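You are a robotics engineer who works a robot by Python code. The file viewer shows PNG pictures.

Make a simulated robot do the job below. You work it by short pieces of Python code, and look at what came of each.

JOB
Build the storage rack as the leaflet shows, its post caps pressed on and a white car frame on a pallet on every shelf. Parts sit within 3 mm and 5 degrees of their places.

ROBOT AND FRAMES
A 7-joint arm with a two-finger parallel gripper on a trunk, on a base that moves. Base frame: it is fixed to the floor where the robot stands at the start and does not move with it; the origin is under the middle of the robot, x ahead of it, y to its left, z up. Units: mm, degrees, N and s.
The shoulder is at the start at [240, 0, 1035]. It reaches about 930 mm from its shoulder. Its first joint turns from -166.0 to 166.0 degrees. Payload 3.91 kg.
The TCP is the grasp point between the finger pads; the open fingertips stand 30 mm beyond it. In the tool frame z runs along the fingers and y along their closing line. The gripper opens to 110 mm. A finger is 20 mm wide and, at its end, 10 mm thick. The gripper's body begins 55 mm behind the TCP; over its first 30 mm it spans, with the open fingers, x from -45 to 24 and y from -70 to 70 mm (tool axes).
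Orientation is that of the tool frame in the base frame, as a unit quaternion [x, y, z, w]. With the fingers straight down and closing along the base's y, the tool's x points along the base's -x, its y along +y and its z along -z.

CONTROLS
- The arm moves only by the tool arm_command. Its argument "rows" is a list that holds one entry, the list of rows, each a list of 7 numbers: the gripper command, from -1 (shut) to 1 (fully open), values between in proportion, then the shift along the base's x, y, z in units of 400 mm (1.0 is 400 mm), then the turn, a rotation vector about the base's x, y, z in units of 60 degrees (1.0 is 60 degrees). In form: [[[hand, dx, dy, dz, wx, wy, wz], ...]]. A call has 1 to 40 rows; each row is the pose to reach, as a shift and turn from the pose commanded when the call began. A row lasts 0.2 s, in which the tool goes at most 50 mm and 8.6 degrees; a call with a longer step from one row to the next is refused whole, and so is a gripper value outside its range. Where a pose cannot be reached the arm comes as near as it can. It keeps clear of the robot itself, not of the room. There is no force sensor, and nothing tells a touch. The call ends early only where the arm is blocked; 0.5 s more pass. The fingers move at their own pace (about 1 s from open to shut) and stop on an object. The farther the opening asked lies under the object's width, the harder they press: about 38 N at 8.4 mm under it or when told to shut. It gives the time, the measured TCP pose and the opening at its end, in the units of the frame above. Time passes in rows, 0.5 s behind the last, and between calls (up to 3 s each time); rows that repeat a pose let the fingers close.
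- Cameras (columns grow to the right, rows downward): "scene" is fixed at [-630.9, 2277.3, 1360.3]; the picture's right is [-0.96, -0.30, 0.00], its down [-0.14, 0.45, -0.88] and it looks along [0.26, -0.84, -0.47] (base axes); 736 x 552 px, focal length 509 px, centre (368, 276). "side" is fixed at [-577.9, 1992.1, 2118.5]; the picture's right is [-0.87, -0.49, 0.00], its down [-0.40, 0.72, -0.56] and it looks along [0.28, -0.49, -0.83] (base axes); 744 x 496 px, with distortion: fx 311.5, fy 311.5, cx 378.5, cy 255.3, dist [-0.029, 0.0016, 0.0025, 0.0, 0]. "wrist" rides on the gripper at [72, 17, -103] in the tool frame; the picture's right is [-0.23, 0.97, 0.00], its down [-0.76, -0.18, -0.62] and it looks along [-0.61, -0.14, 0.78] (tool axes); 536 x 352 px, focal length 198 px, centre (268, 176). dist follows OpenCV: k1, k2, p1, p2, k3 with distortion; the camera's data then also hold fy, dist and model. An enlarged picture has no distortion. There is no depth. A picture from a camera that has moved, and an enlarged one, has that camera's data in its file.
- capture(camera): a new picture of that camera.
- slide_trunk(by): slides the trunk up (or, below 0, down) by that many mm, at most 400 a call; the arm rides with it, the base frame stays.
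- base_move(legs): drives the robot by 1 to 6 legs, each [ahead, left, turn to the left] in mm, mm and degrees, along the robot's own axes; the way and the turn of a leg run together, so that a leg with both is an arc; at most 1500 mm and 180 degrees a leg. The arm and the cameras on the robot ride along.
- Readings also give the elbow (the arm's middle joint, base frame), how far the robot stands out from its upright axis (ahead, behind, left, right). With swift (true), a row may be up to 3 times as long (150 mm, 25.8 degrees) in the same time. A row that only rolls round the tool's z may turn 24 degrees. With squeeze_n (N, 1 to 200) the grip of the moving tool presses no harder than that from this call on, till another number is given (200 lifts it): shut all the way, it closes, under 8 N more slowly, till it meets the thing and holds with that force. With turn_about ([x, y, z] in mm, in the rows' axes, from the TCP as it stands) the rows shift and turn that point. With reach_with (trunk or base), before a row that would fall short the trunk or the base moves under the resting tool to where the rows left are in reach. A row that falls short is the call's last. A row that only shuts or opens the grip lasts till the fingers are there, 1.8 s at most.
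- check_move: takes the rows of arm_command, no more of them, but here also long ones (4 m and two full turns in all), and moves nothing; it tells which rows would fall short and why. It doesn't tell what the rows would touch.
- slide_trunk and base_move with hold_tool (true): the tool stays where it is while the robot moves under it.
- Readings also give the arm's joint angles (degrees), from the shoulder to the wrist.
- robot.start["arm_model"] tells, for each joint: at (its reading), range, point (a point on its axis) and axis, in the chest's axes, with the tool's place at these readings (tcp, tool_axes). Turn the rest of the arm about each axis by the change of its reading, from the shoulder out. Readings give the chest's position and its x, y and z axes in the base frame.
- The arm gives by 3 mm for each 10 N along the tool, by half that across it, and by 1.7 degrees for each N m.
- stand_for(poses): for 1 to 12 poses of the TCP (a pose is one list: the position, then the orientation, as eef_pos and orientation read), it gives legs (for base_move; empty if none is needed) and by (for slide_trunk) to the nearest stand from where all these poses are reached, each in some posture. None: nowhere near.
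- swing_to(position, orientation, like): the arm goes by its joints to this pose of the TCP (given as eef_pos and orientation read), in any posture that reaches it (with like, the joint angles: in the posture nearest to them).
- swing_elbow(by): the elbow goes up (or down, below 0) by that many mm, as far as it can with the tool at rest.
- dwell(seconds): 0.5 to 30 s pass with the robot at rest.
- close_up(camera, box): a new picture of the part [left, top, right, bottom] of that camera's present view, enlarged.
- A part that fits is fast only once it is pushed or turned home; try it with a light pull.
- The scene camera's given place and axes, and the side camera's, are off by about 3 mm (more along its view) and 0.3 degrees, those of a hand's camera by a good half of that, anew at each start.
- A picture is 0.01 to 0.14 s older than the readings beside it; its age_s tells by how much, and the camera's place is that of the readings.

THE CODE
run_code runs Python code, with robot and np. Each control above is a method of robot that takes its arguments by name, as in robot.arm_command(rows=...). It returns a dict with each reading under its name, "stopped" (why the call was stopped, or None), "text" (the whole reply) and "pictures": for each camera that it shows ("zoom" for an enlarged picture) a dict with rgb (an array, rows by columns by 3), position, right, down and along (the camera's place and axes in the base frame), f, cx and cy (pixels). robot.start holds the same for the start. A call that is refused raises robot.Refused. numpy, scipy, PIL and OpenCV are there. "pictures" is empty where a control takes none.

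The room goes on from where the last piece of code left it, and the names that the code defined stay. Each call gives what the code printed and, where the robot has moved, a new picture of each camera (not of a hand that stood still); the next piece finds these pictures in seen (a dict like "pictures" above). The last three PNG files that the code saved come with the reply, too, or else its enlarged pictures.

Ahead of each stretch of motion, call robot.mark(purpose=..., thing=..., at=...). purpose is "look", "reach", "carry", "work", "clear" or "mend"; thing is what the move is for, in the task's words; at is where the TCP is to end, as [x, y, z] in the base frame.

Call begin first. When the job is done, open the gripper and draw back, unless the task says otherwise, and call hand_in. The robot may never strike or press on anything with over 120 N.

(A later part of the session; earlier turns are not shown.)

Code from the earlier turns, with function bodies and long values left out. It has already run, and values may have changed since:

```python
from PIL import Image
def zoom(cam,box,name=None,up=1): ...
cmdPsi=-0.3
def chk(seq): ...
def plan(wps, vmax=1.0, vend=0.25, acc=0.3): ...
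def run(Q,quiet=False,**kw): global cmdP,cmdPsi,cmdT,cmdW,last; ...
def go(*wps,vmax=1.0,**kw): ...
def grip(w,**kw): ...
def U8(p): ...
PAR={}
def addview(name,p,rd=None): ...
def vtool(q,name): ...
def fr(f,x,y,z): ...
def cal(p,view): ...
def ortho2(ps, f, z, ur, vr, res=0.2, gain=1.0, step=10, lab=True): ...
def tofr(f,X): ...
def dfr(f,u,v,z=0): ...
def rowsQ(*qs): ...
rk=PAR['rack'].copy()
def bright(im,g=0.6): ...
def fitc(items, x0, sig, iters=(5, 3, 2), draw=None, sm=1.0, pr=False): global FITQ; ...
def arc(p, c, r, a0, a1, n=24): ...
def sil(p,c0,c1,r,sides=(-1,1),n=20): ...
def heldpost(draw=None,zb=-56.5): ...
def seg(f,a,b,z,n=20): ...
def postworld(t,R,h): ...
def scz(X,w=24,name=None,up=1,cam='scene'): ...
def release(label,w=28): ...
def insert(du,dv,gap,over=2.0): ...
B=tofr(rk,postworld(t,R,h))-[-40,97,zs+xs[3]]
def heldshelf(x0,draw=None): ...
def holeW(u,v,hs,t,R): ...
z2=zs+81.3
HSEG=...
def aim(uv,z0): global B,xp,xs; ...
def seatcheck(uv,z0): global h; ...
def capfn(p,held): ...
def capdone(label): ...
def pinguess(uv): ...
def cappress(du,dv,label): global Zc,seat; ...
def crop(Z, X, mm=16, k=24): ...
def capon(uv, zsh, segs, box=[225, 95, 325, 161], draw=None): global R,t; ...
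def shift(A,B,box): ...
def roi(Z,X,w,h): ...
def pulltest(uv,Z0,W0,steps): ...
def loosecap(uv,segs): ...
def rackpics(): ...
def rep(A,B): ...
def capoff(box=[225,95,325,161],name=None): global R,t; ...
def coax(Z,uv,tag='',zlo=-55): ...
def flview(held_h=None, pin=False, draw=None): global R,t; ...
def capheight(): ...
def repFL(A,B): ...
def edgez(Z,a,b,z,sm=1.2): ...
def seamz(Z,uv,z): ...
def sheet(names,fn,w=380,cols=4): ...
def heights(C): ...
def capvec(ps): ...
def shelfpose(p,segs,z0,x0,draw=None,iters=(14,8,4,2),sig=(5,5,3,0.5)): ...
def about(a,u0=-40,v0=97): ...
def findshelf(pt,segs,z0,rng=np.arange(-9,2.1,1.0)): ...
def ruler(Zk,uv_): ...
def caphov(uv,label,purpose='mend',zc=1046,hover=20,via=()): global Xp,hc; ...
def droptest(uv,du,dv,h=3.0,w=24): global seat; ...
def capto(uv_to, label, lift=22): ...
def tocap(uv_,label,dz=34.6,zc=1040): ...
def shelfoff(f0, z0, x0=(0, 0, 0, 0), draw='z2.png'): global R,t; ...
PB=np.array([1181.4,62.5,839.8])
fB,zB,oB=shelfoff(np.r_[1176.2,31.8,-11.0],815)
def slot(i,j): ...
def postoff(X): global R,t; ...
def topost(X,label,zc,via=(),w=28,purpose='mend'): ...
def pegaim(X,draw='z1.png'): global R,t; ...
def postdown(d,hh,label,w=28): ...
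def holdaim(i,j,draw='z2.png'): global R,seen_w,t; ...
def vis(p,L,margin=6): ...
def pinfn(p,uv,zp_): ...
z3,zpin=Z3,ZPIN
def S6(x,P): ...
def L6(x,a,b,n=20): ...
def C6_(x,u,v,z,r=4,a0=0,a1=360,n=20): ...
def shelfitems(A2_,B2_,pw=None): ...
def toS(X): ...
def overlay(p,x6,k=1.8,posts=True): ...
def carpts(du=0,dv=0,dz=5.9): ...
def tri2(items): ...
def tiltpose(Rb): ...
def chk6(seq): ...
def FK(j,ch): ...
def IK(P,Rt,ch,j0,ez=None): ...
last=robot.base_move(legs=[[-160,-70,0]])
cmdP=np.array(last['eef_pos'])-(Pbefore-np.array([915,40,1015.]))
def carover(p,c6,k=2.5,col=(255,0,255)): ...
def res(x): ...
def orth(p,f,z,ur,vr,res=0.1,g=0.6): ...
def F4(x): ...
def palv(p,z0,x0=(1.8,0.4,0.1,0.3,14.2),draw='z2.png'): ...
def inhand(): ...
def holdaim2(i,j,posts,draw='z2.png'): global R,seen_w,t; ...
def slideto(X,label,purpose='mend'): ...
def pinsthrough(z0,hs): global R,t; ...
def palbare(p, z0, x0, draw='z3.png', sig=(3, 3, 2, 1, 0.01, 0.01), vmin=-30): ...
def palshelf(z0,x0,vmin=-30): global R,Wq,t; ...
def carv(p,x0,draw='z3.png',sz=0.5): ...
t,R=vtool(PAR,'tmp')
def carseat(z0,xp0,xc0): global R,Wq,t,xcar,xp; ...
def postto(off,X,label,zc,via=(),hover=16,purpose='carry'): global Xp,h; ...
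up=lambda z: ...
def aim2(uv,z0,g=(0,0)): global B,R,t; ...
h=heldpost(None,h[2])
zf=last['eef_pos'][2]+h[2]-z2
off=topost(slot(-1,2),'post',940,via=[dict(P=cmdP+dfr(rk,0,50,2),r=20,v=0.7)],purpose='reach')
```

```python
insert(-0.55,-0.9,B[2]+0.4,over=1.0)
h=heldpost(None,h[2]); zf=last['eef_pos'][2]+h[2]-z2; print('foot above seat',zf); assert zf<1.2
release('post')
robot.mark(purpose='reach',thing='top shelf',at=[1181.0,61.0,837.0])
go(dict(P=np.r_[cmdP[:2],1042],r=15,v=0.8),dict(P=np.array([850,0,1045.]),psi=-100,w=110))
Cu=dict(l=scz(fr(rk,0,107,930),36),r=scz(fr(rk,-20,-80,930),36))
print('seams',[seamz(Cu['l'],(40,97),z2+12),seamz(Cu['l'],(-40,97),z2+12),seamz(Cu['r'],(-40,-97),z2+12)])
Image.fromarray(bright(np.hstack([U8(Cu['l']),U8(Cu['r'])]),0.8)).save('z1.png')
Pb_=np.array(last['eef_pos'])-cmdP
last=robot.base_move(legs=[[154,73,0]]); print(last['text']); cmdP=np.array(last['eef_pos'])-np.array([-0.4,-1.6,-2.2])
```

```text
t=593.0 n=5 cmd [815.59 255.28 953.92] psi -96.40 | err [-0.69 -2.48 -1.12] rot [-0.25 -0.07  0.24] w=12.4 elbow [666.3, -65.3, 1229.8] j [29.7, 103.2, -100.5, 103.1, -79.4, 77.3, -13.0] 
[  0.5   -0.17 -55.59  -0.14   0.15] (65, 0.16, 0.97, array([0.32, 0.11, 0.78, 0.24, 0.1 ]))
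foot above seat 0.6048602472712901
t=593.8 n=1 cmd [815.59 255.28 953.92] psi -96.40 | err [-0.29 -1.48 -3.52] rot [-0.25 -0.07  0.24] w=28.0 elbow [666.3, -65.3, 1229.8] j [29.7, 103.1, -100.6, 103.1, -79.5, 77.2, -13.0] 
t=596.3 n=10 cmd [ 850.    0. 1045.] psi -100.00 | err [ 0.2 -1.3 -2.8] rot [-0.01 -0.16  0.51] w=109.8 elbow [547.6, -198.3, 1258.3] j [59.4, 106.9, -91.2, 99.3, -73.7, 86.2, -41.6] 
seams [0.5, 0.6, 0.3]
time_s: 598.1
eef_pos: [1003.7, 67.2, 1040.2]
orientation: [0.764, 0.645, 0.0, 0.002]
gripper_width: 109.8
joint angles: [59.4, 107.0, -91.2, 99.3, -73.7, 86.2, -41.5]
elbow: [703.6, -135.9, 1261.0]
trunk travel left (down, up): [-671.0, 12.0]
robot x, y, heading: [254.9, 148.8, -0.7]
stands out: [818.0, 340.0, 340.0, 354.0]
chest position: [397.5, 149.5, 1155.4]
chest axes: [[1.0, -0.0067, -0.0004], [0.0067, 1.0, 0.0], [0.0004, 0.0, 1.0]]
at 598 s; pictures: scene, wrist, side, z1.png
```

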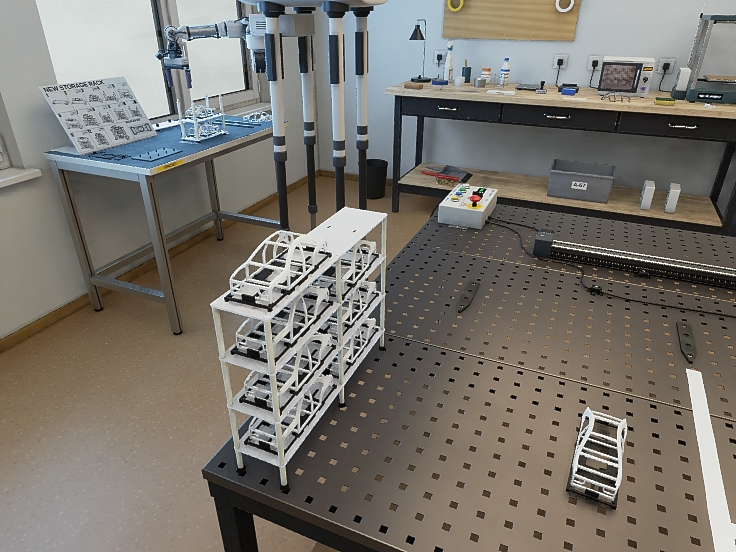

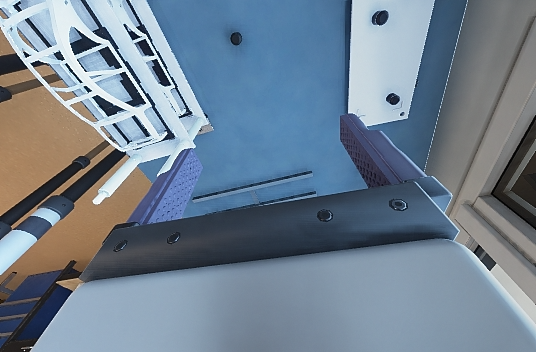

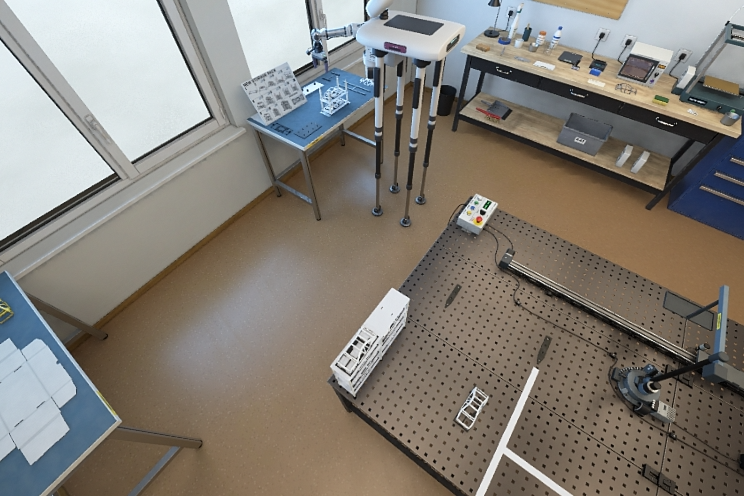

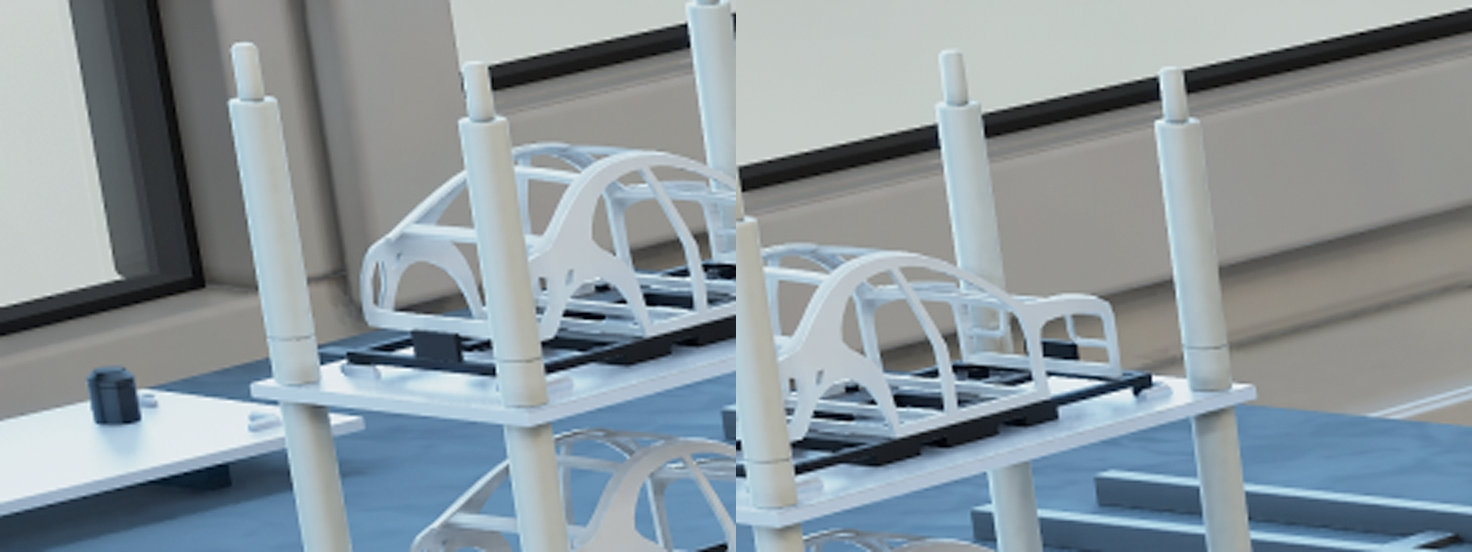

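```python
print(PB,zB,oB,fB)
print(chk([(np.array([1170,52,915.]),-100.8),(PB+[0,0,20],-100.8),(PB+[0,0,-3],-100.8)]))
go(dict(P=np.array([1170,52,915.]),psi=-100.8,r=30),dict(P=PB+[0,0,24],v=0.5,r=2),dict(P=PB+[0,0,18],v=0.12))
fB_,zB_,oB_=shelfoff(fB,815.3)
```

```text
[1181.4   62.5  839.8] 816.1504605916953 [-0.11 30.88] [1174.95   29.5   -10.38]
every row is in reach
t=600.2 n=9 cmd [1181.4   62.5  857.8] psi -100.80 | err [-2.4 -1.  -1.6] rot [-0.19 -0.31  0.25] w=109.8 elbow [828.1, 3.6, 1127.6] j [28.5, 86.9, -103.2, 44.3, -83.0, 78.4, -64.5] 
[-0.02 -0.04 -0.15  0.62] (60, 0.17, 1.0, array([0.22, 0.07, 0.15, 0.2 ]))
tcp on shelf [-1.56 32.47] height 40.50069764864213 yaw 0.27153006237340094
at 600 s; pictures: scene, wrist, side, z2.png
```

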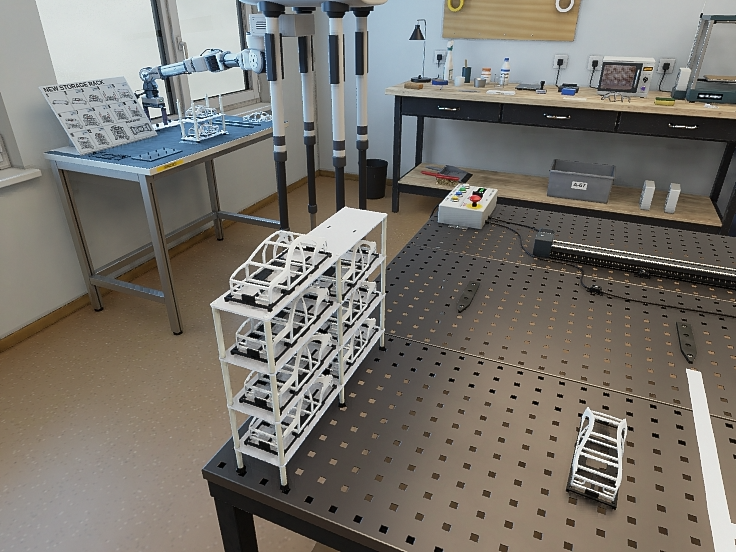

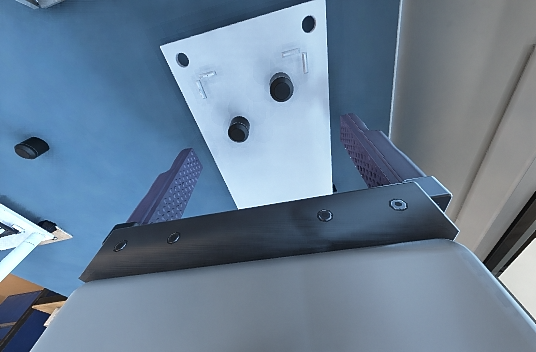

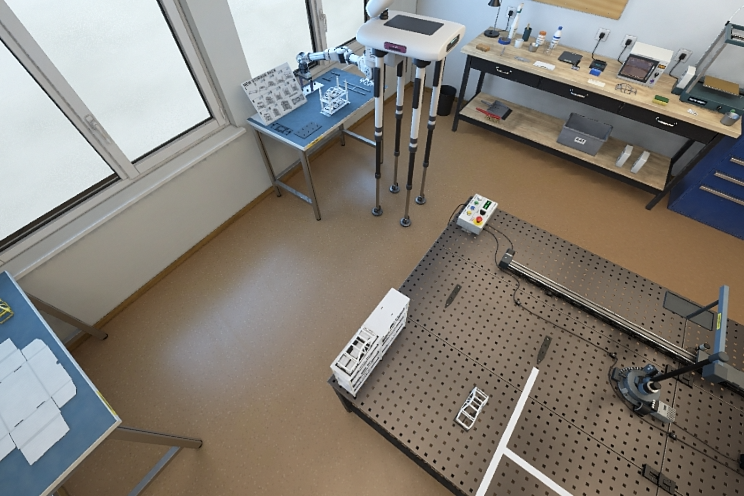

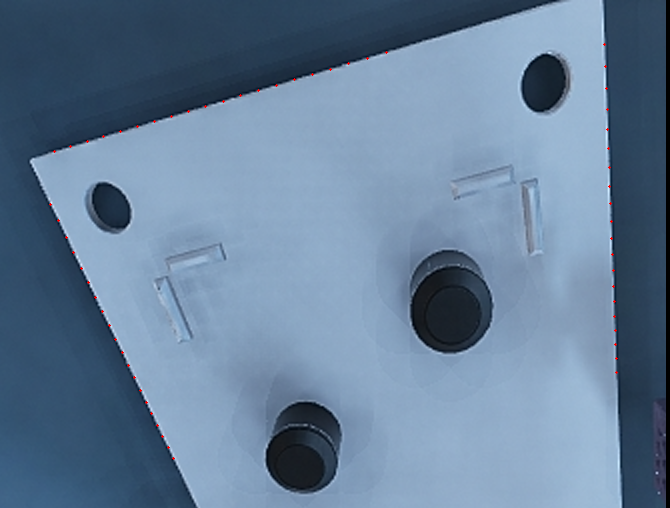

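```python
P0=cmdP+dfr(fB_,-oB_[0],28.8-oB_[1],-(40.5-20.0))
go(dict(P=P0+[0,0,7],v=0.25,r=1),dict(P=P0,v=0.1))
grip(0); assert 97<last['gripper_width']<101
fS,zS,oS=shelfoff(fB_,zB_); hgt=t[2]-zS
Pseat=fr(rk,oS[0],oS[1],z3+hgt)
robot.mark(purpose='carry',thing='top shelf, onto the upper posts',at=list(map(float,Pseat)))
hov=Pseat-np.array([-0.4,-1.7,-2.0])+[0,0,21.5]; dpsi=rk[2]-fS[2]
go(dict(P=cmdP+[0,0,14],v=0.15)); assert last['gripper_width']>97
Q=plan([dict(P=np.array([1170,52,915.]),v=0.5,r=30),dict(P=np.array([1010,75,1040.]),v=0.6,r=45),dict(P=np.r_[hov[:2],1040],psi=cmdPsi+dpsi,v=0.6,r=12),dict(P=hov+[0,0,4],v=0.25,r=1),dict(P=hov,v=0.06)],acc=0.12); print(len(Q))
run(Q); assert last['gripper_width']>97
hsT=heldshelf([oS[1],0,-hgt,90,0,0.05,3.95],draw='z3.png')
pinsthrough(z3,hsT)
Cm3=dict(l=scz(fr(rk,0,107,980),26),r=scz(fr(rk,-10,-97,980),26)); Image.fromarray(bright(np.hstack([U8(Cm3['l']),U8(Cm3['r'])]),0.8)).save('z1.png')
```

```text
t=601.2 n=3 cmd [1182.26   58.61  837.3 ] psi -100.80 | err [-1.16 -0.91 -1.7 ] rot [-0.12 -0.4   0.25] w=109.8 elbow [829.0, 10.9, 1112.6] j [27.5, 85.0, -103.6, 41.4, -83.4, 77.1, -66.3] 
t=602.3 n=1 cmd [1182.26   58.61  837.3 ] psi -100.80 | err [-1.16 -0.91 -1.6 ] rot [-0.19 -0.31  0.25] w=99.2 elbow [829.0, 10.9, 1112.6] j [27.5, 85.0, -103.6, 41.4, -83.4, 77.1, -66.3] 
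[ 1.09  0.91 -0.2   0.27] (59, 0.16, 1.0, array([0.18, 0.06, 0.13, 0.15]))
tcp on shelf [-0.07 27.55] height 20.277412539918778 yaw 0.07015592365149814
t=603.1 n=2 cmd [1182.26   58.61  851.3 ] psi -100.80 | err [-1.76 -0.81 -0.6 ] rot [-0.12 -0.4   0.25] w=99.2 elbow [829.9, 6.6, 1123.5] j [28.2, 86.3, -103.3, 42.8, -83.1, 78.1, -65.6] 
21
t=607.8 n=21 cmd [ 848.08  182.26 1021.68] psi -96.47 | err [ 0.42 -1.06 -0.28] rot [-0.18 -0.31  0.15] w=99.2 elbow [684.8, -139.5, 1266.0] j [62.1, 106.9, -85.1, 131.8, -74.5, 82.5, -14.7] 
[ 27.33  -0.09 -20.55  89.81   0.38   0.08   3.99] (89, 0.17, 0.98, array([0.03, 0.07, 0.41, 0.04, 0.25, 0.12, 0.02]))
[ 1.   -0.15] (22, 0.82, 0.59, array([0.03, 0.03]))
BL pin - hole [-0.26 -1.  ]
(40, 97) post [-0.6] (24, 0.45, 0.75) pin [-0.75] (19, 0.47, 0.63) hole -1.5 [ 1.25  0.85 22.76]
(-40, 97) post [0.43] (23, 0.38, 0.74) pin [0.62] (20, 0.33, 0.95) hole -1.52 [ 1.25  0.88 22.43]
(40, -97) post [-0.3] (24, 0.63, 0.79) pin [-0.76] (6, 0.45, 1.0) hole -1.45 [ 1.18  0.85 22.1 ]
(-40, -97) post [0.6] (24, 0.75, 0.79) pin [0.6] (20, 0.3, 1.0) hole -1.47 [ 1.18  0.88 21.77]
at 608 s; pictures: scene, wrist, side, z3.png, z2.png, z1.png
```

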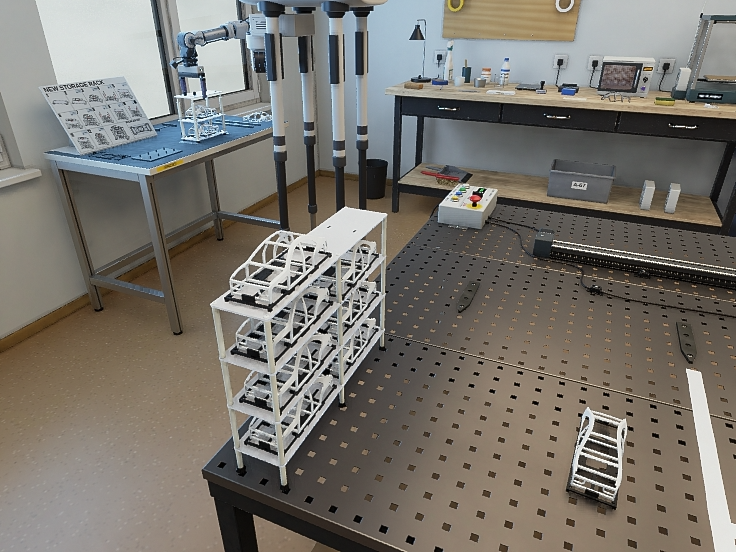

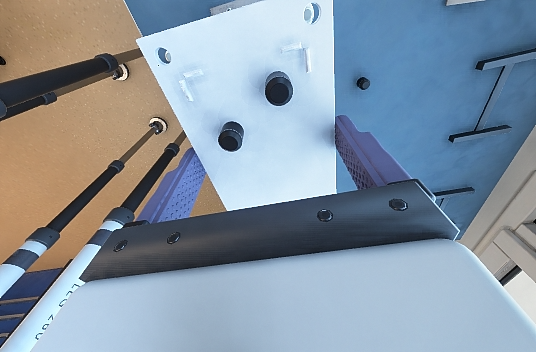

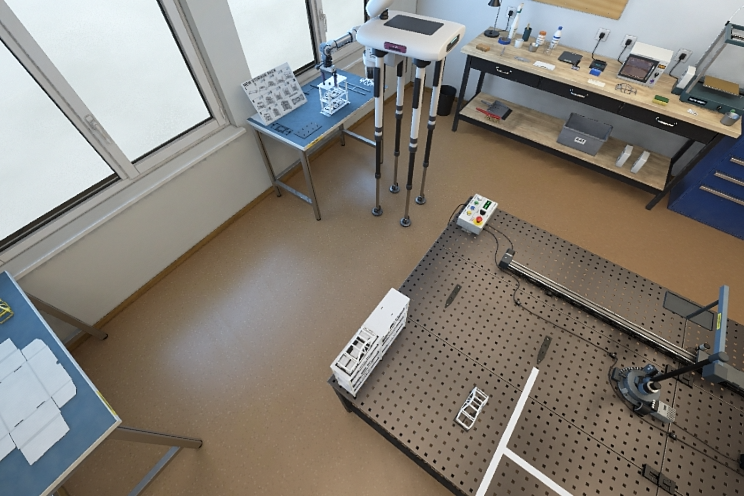

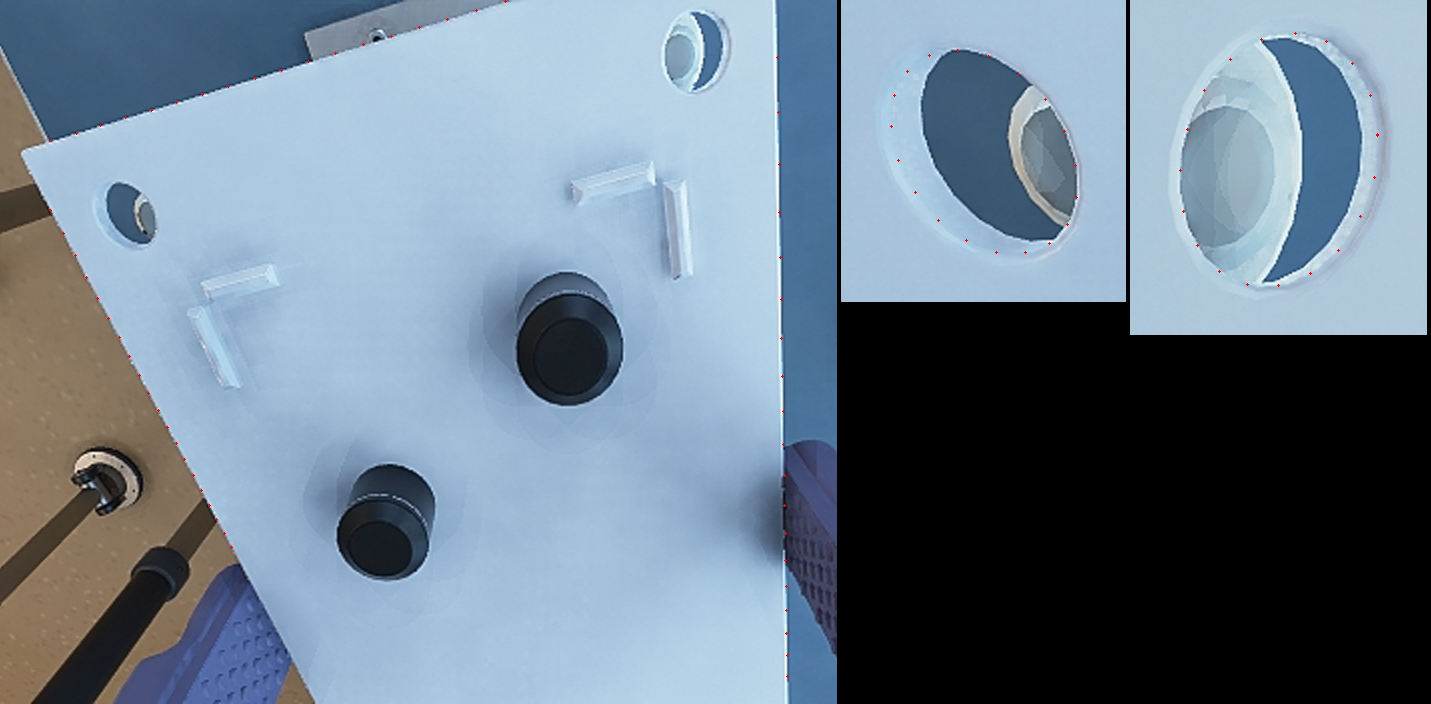

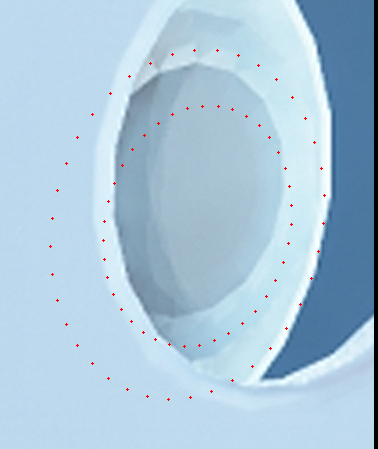

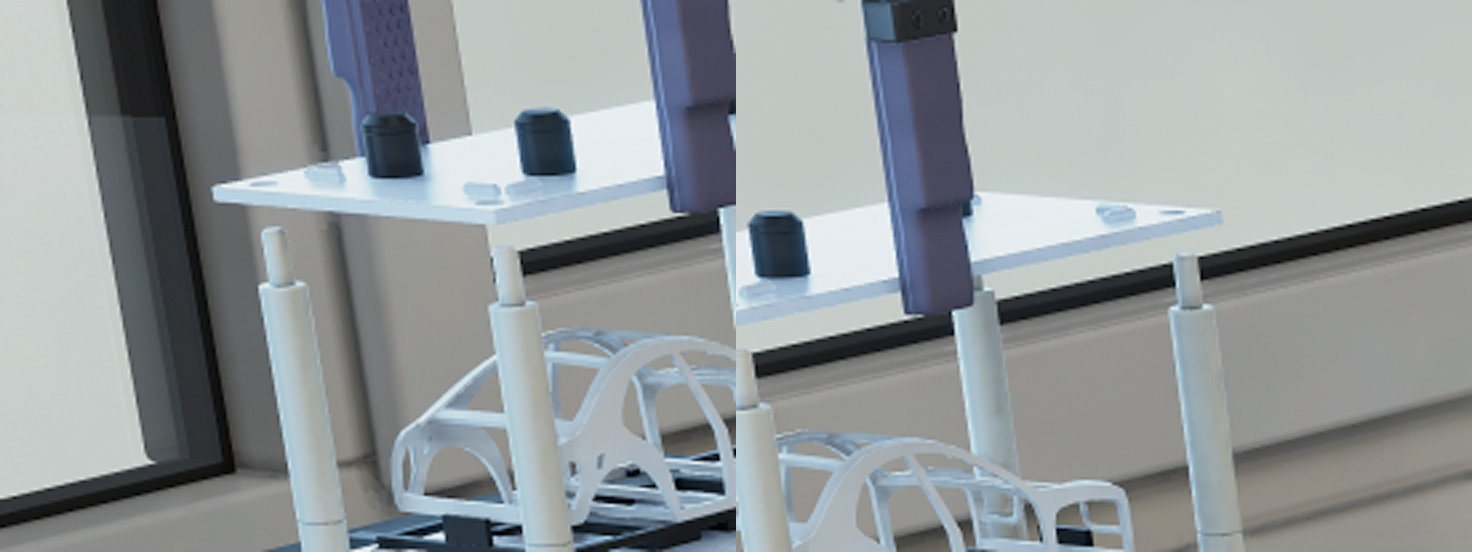

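```python
P1=cmdP+dfr(rk,-0.9,-0.75,0)
go(dict(P=P1+[0,0,-3.5],v=0.06,r=1),dict(P=P1+[0,0,-13.5],v=0.06))
Cm4=dict(l=scz(fr(rk,0,107,980),26),r=scz(fr(rk,-10,-97,980),26)); Image.fromarray(bright(np.hstack([U8(Cm4['l']),U8(Cm4['r'])]),0.8)).save('z1.png')
fM,zM,oM=shelfoff(rk,z3+9)
```

```text
t=609.0 n=5 cmd [ 847.1   181.62 1008.18] psi -96.47 | err [-0.3  -2.12  0.82] rot [ 0.45 -0.67  0.15] w=99.2 elbow [685.1, -145.1, 1256.5] j [62.7, 106.0, -86.5, 133.0, -76.5, 81.0, -14.3] 
[-0.69 -0.61 -0.18  4.16] (58, 0.34, 0.79, array([0.23, 0.07, 0.16, 0.28]))
tcp on shelf [-0.27 27.29] height 17.827149347650582 yaw -0.11286630097305306
at 609 s; pictures: scene, wrist, side, z1.png, z2.png
```

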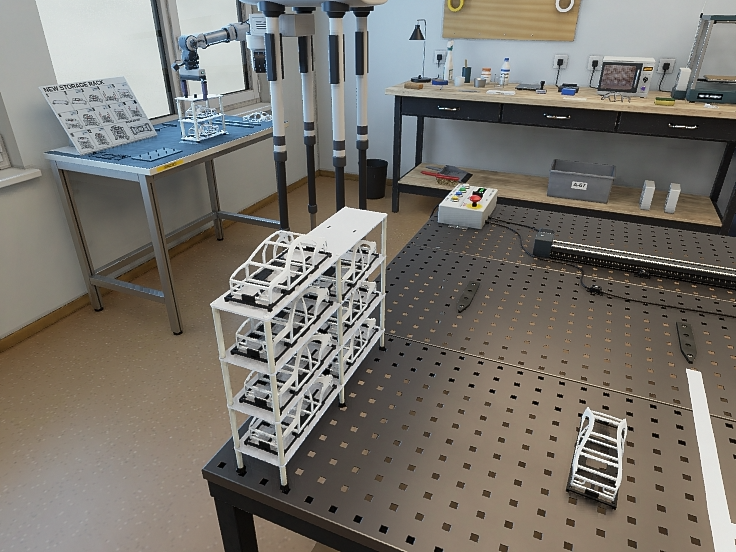

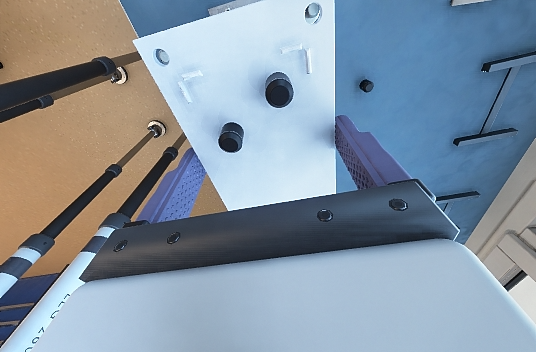

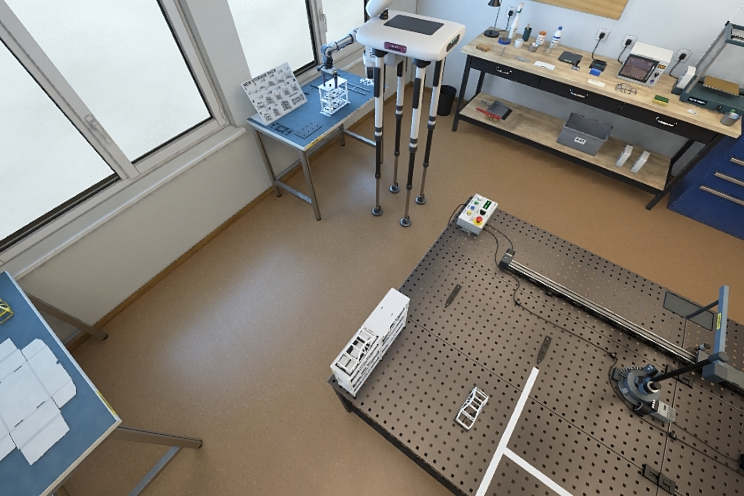

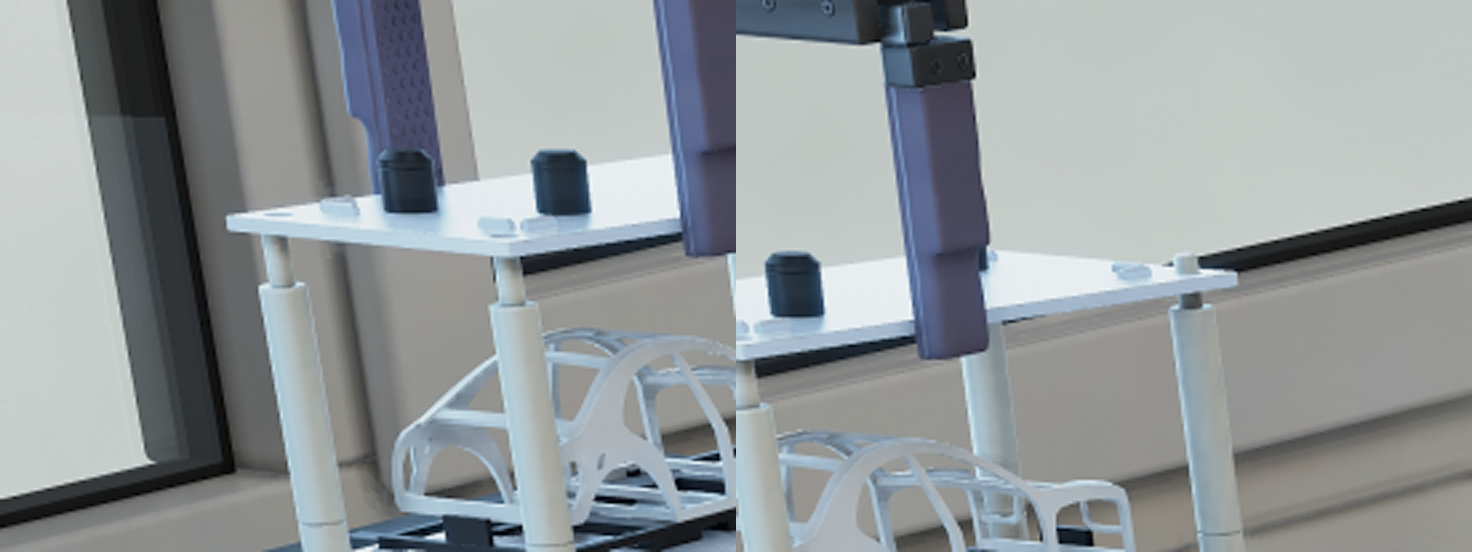

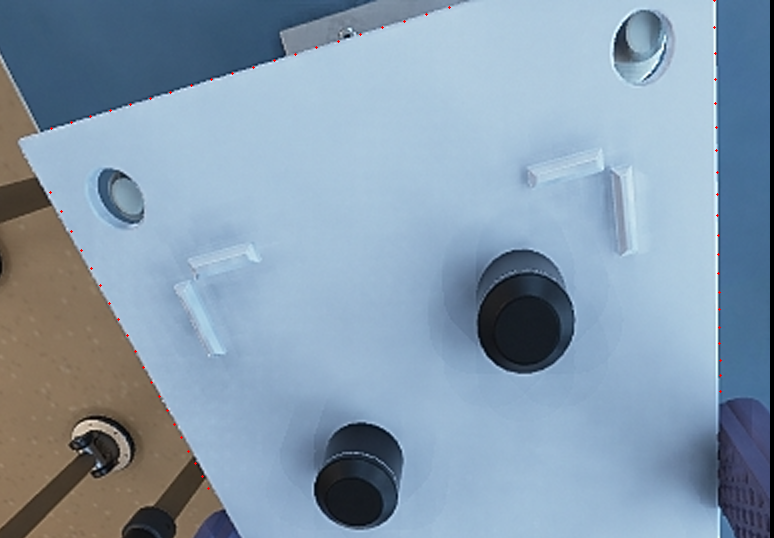

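```python
Wa_=zoom('wrist',[292,0,338,30]); Wb_=zoom('wrist',[140,42,186,72])
Image.fromarray(np.hstack([U8(Wb_),U8(Wa_)])).save('z1.png')
hs2_=heldshelf(hsT+[0,0,1,0,1.5,0,0],draw='z3.png'); addview('tmp',Wa_,last); t,R=vtool(PAR,'tmp')
for uv in[(40,97),(-40,97),(40,-97),(-40,-97)]: print(uv,tofr(rk,holeW(*uv,hs2_,t,R))-[uv[0],uv[1],z3])
Image.fromarray(np.vstack([ortho2([cal(Wa_,'tmp')],rk,z3+10.9,(33,47),(90,104),0.025,step=1),ortho2([cal(Wb_,'tmp')],rk,z3+10.9,(-47,-33),(90,104),0.025,step=1)])).save('z2.png')
```

```text
[ 27.36  -0.07 -21.55  89.82   2.65   0.09   4.  ] (90, 0.23, 0.94, array([0.04, 0.07, 0.42, 0.04, 0.26, 0.1 , 0.02]))
(40, 97) [-0.58 -0.65 15.06]
(-40, 97) [-0.58 -0.58 14.15]
(40, -97) [-0.63 -0.34  4.19]
(-40, -97) [-0.62 -0.27  3.29]
at 609 s; pictures: z1.png, z3.png, z2.png
```

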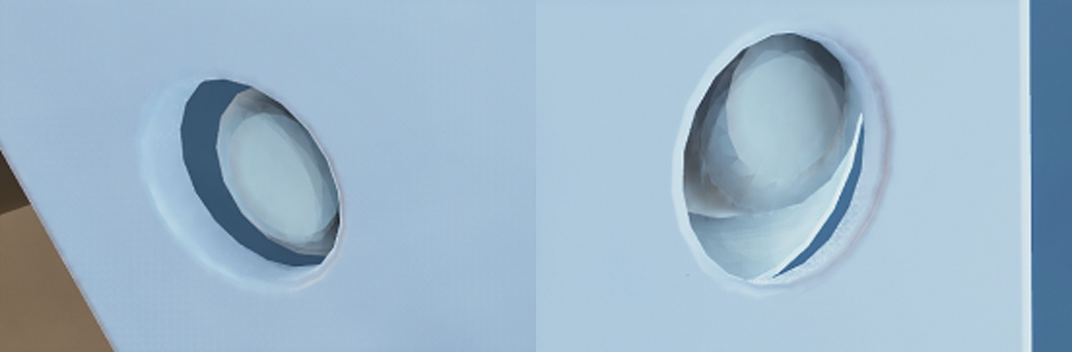

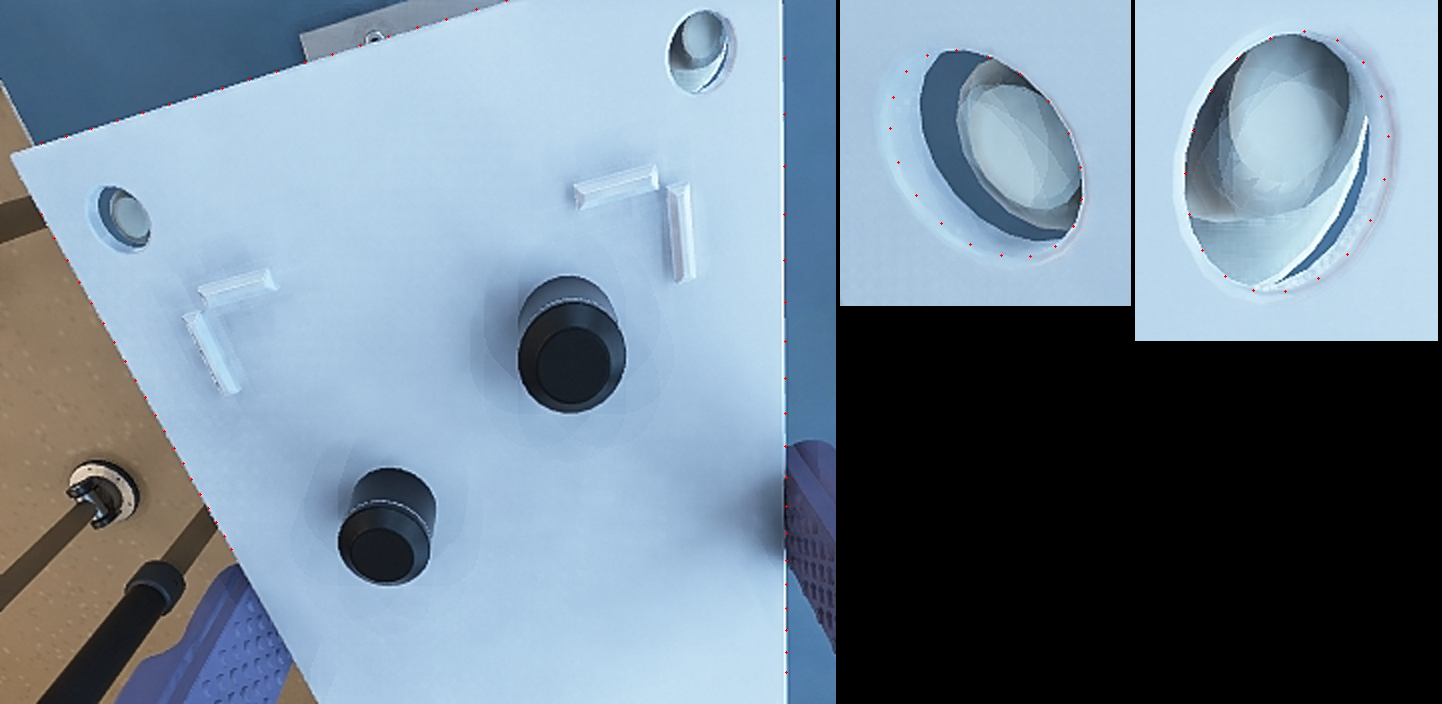

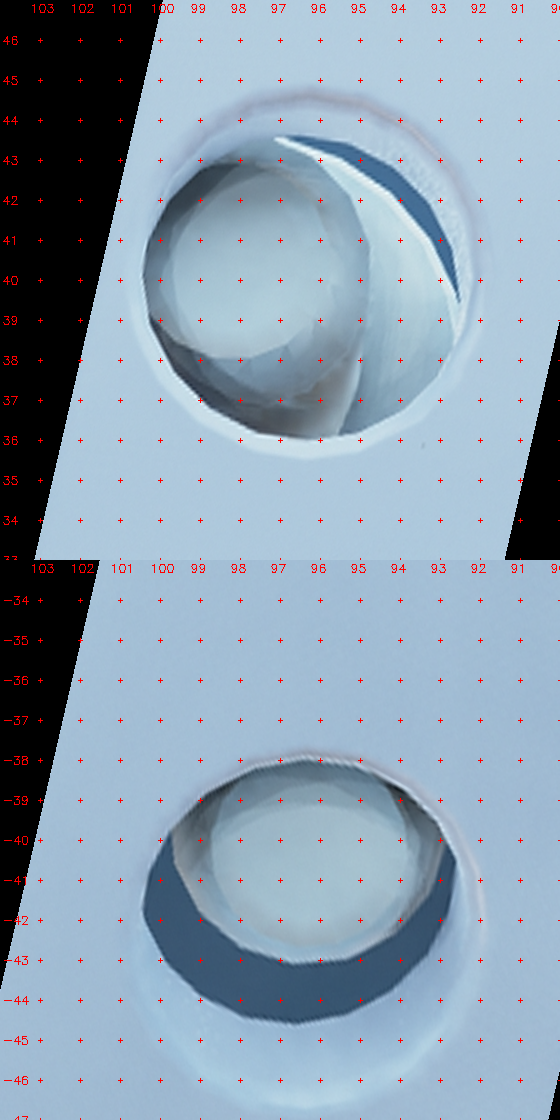

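```python
robot.mark(purpose='mend',thing='top shelf, caught on the back-left pin',at=[float(cmdP[0]),float(cmdP[1]),float(z3+21.5)])
P1=cmdP+dfr(rk,0.5,1.1,3.0); Tl=dfr(rk,-2.6,0,0); P2=P1+dfr(rk,0,1.0,-5.5)
Q=np.array([np.r_[cmdP+[0,0,3.0],cmdPsi,0,0,0,0],np.r_[P1,cmdPsi,0,0,0,0]]+[np.r_[P1+(P2-P1)*k,cmdPsi,Tl*k,0] for k in(0.25,0.5,0.75,1.0)])
run(Q)
Cm4=dict(l=scz(fr(rk,0,107,980),26),r=scz(fr(rk,-10,-97,980),26)); Image.fromarray(bright(np.hstack([U8(Cm4['l']),U8(Cm4['r'])]),0.8)).save('z1.png')
Wa_=zoom('wrist',[130,0,410,184]); addview('tmp',Wa_,last); t,R=vtool(PAR,'tmp'); hs2_=heldshelf(hs2_,draw='z3.png')
for uv in[(40,97),(-40,97),(40,-97),(-40,-97)]: print(uv,tofr(rk,holeW(*uv,hs2_,t,R))-[uv[0],uv[1],z3])
```

```text
t=610.7 n=6 cmd [ 847.83  183.65 1005.68] psi -96.47 | err [-1.43  0.05 -3.48] rot [-0.33 -0.12  0.15] w=99.0 elbow [699.0, -132.0, 1263.1] j [59.8, 107.4, -88.3, 132.2, -76.7, 82.5, -12.7] 
[ 27.31   0.08 -22.72  90.02   5.32   0.1    3.86] (82, 0.33, 0.91, array([0.06, 0.08, 0.44, 0.05, 0.3 , 0.1 , 0.03]))
(40, 97) [-1.44  1.32  7.63]
(-40, 97) [-1.44  1.12  7.54]
(40, -97) [-0.95  1.49 -0.53]
(-40, -97) [-0.95  1.29 -0.62]
at 611 s; pictures: scene, wrist, side, z1.png, z3.png
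```

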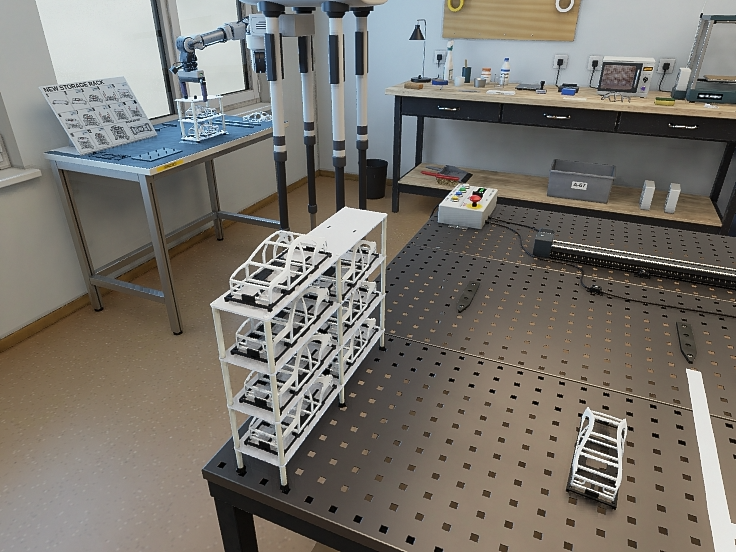

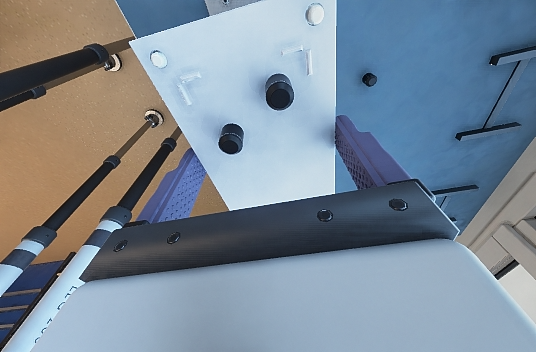

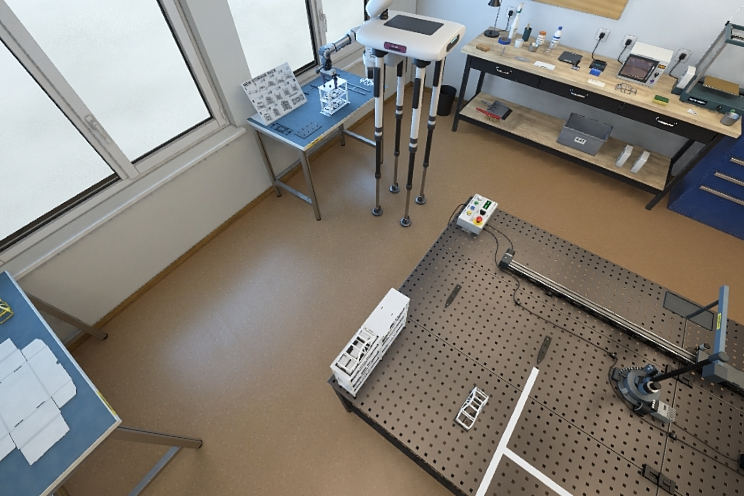

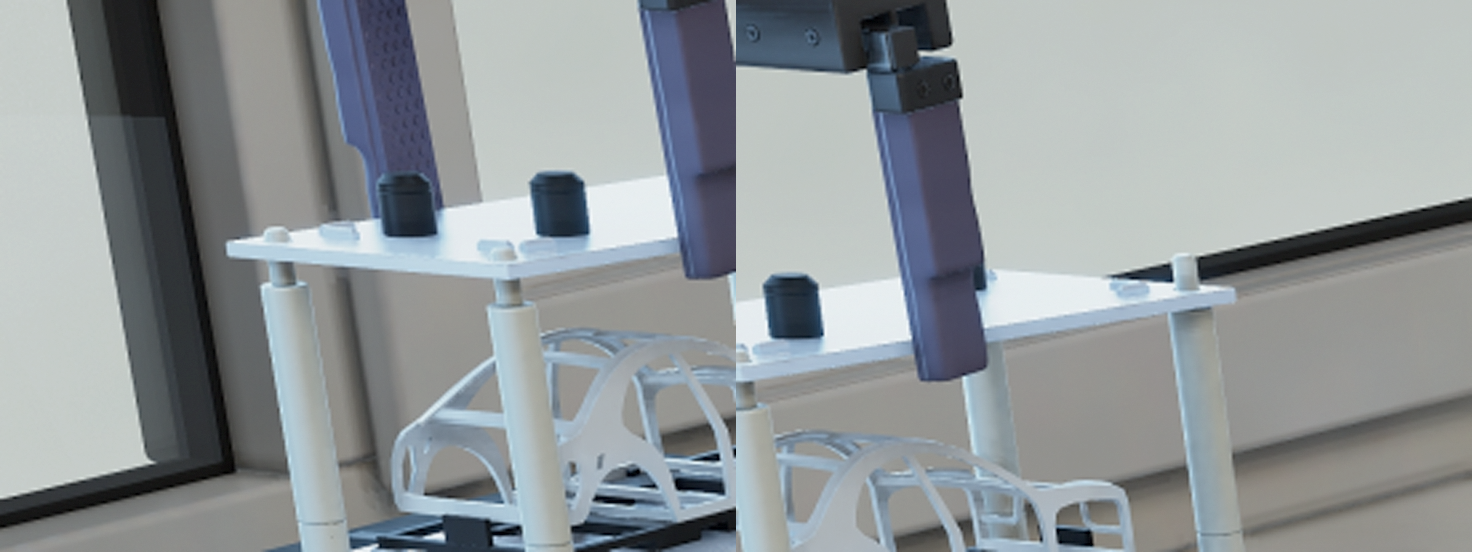

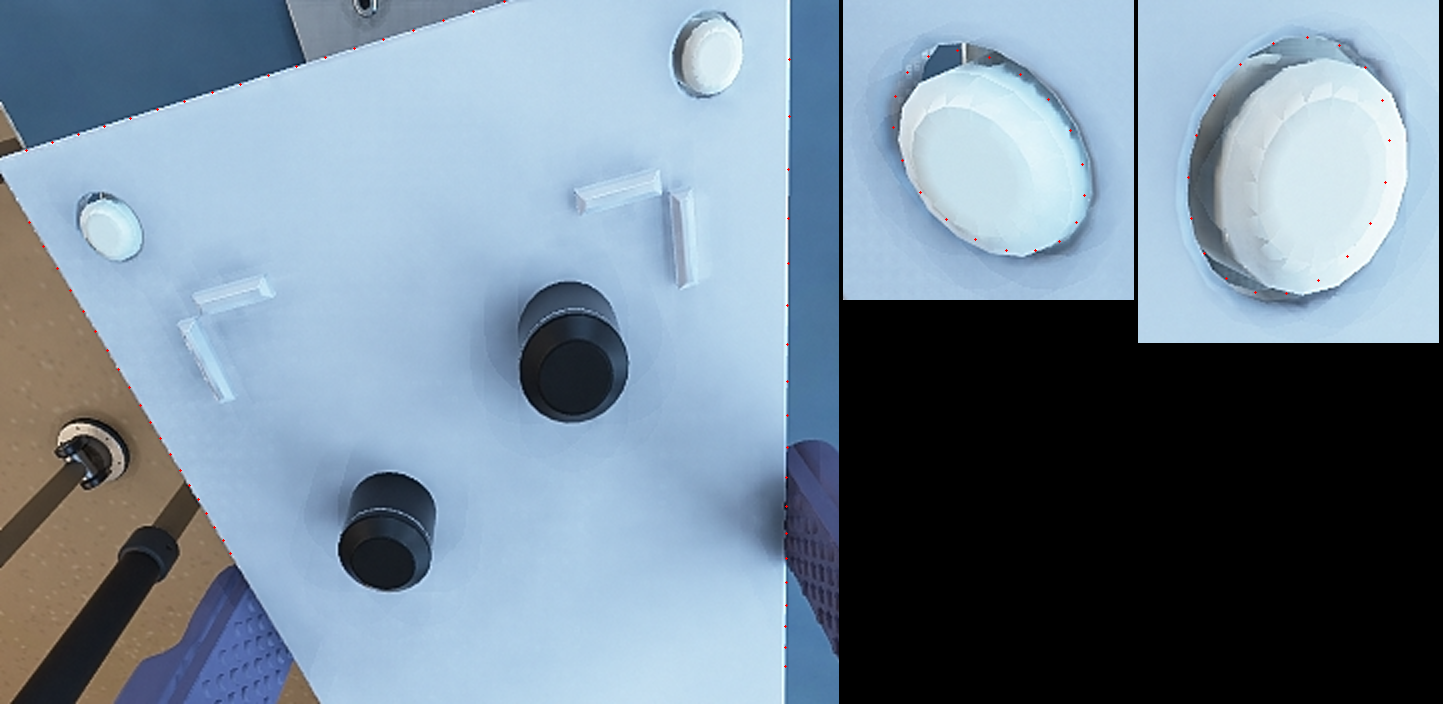

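```python
robot.mark(purpose='carry',thing='top shelf, onto the upper posts',at=[float(cmdP[0]),float(cmdP[1]),float(z3+21)])
go(dict(P=cmdP+dfr(rk,0.9,-0.9,-6.0),v=0.04))
Cm4=dict(l=scz(fr(rk,0,107,980),26),r=scz(fr(rk,-10,-97,980),26)); Image.fromarray(bright(np.hstack([U8(Cm4['l']),U8(Cm4['r'])]),0.8)).save('z1.png')
heights(dict(l=scz(fr(rk,0,107,940),36),r=scz(fr(rk,-40,-60,940),36)))
```

```text
t=611.7 n=4 cmd [848.63 182.65 999.68] psi -96.47 | err [ 0.37 -0.85  0.32] rot [-1.22 -0.15  0.23] w=99.3 elbow [703.7, -132.5, 1265.1] j [59.4, 107.4, -89.1, 132.0, -77.4, 82.6, -12.5] 
top shelf: BL 1.27 FL 0.0 2.32 FR -0.08 | seams BL 0.8 FL 0.6 FR 0.4
at 612 s; pictures: scene, wrist, side, z1.png
```

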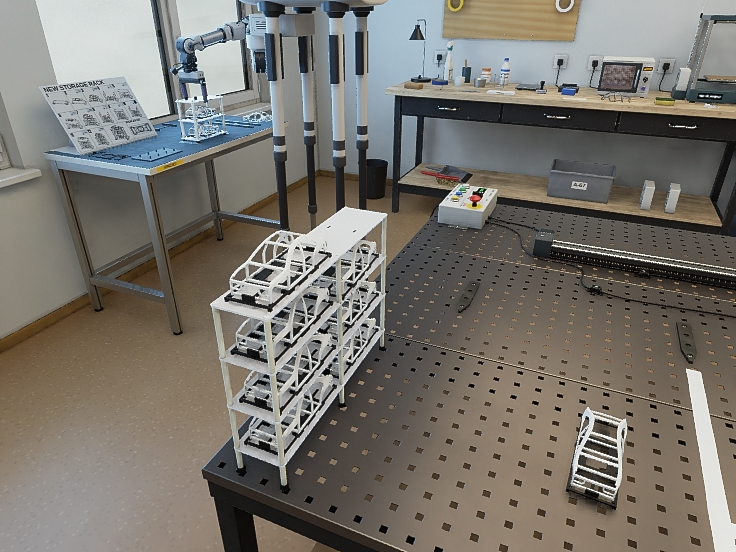

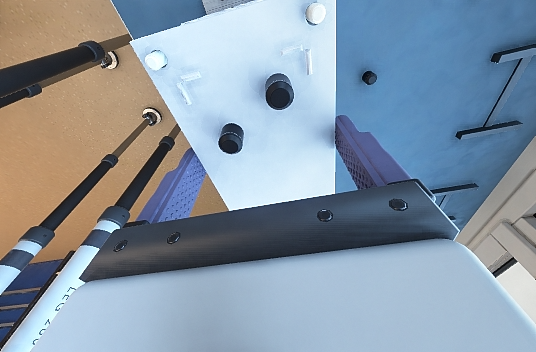

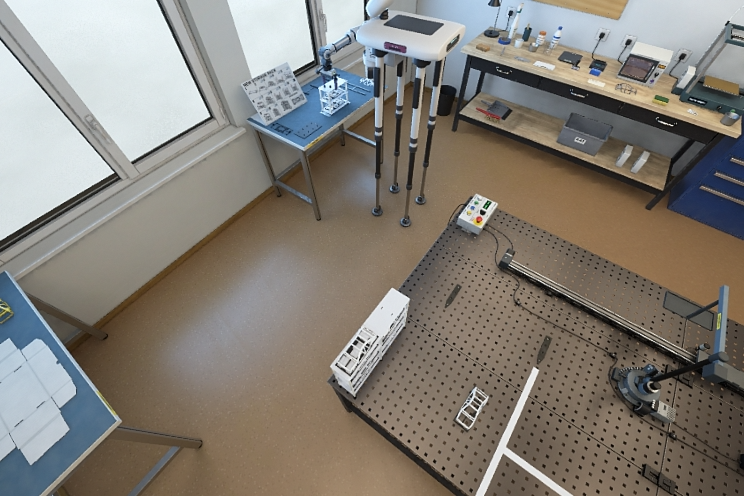

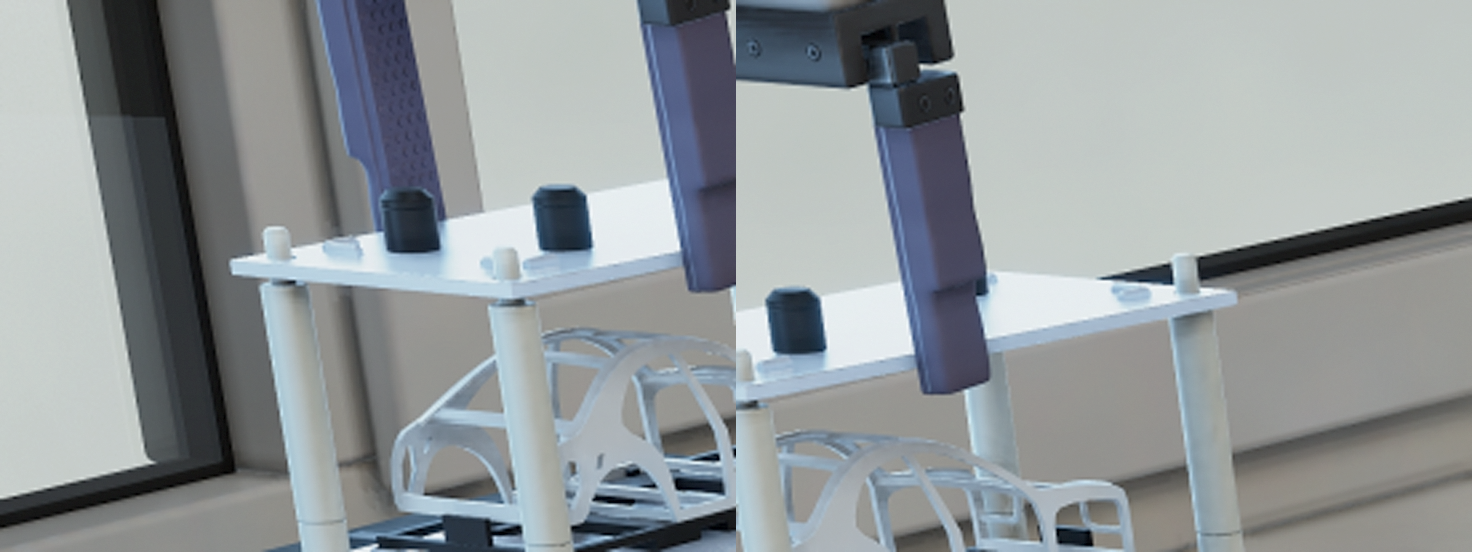

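```python
robot.mark(purpose='clear',thing='top shelf',at=[float(cmdP[0]),float(cmdP[1]),1030.0])
run(rowsQ((cmdP,97),(cmdP,97),(cmdP,97),(cmdP,110),(cmdP,110)))
Cm4=dict(l=scz(fr(rk,0,107,980),26),r=scz(fr(rk,-10,-97,980),26)); Image.fromarray(bright(np.hstack([U8(Cm4['l']),U8(Cm4['r'])]),0.8)).save('z1.png')
heights(dict(l=scz(fr(rk,0,107,940),36),r=scz(fr(rk,-40,-60,940),36)))
fT,zT,oT=shelfoff(rk,z3); print(tofr(rk,np.r_[fT[:2],zT]),fT[2])
Wq=cal(zoom('wrist',[200,55,320,165]),'tmp'); CPn={}
for k,g in dict(N=(18,68),M=(-18,46)).items():
    X0=fr(rk,*g,zT); CPn[k]=fitc([(Wq,capfn(Wq,False))],X0,[3,3,0.3],iters=(14,8,4,2),draw='z3.png',pr=True); print(k,tofr(rk,CPn[k]))
```

```text
t=613.1 n=5 cmd [848.63 182.65 999.68] psi -96.47 | err [ 0.27 -0.75 -0.18] rot [-0.24  0.12  0.22] w=110.0 elbow [699.9, -135.1, 1260.5] j [59.9, 107.0, -89.0, 131.9, -77.2, 82.3, -13.0] 
top shelf: BL -0.43 FL -0.44 -0.32 FR -0.62 | seams BL 0.5 FL 0.55 FR 0.2
[-0.19  0.49 -0.13  0.55] (58, 0.16, 1.0, array([0.18, 0.06, 0.14, 0.15]))
tcp on shelf [ 0.3  27.83] height 21.44639852197803 yaw -0.06105859730581642
[ -0.19   0.49 978.46] -6.53423447819442
[869.84 219.83 978.43] (100, 0.46, 0.6, array([0.04, 0.08, 0.23]))
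N [ 17.57  69.04 978.43]
[831.96 201.73 978.49] (93, 0.29, 0.72, array([0.1 , 0.12, 0.24]))
M [-18.05  46.83 978.49]
at 613 s; pictures: scene, wrist, side, z1.png, z2.png, z3.png
```

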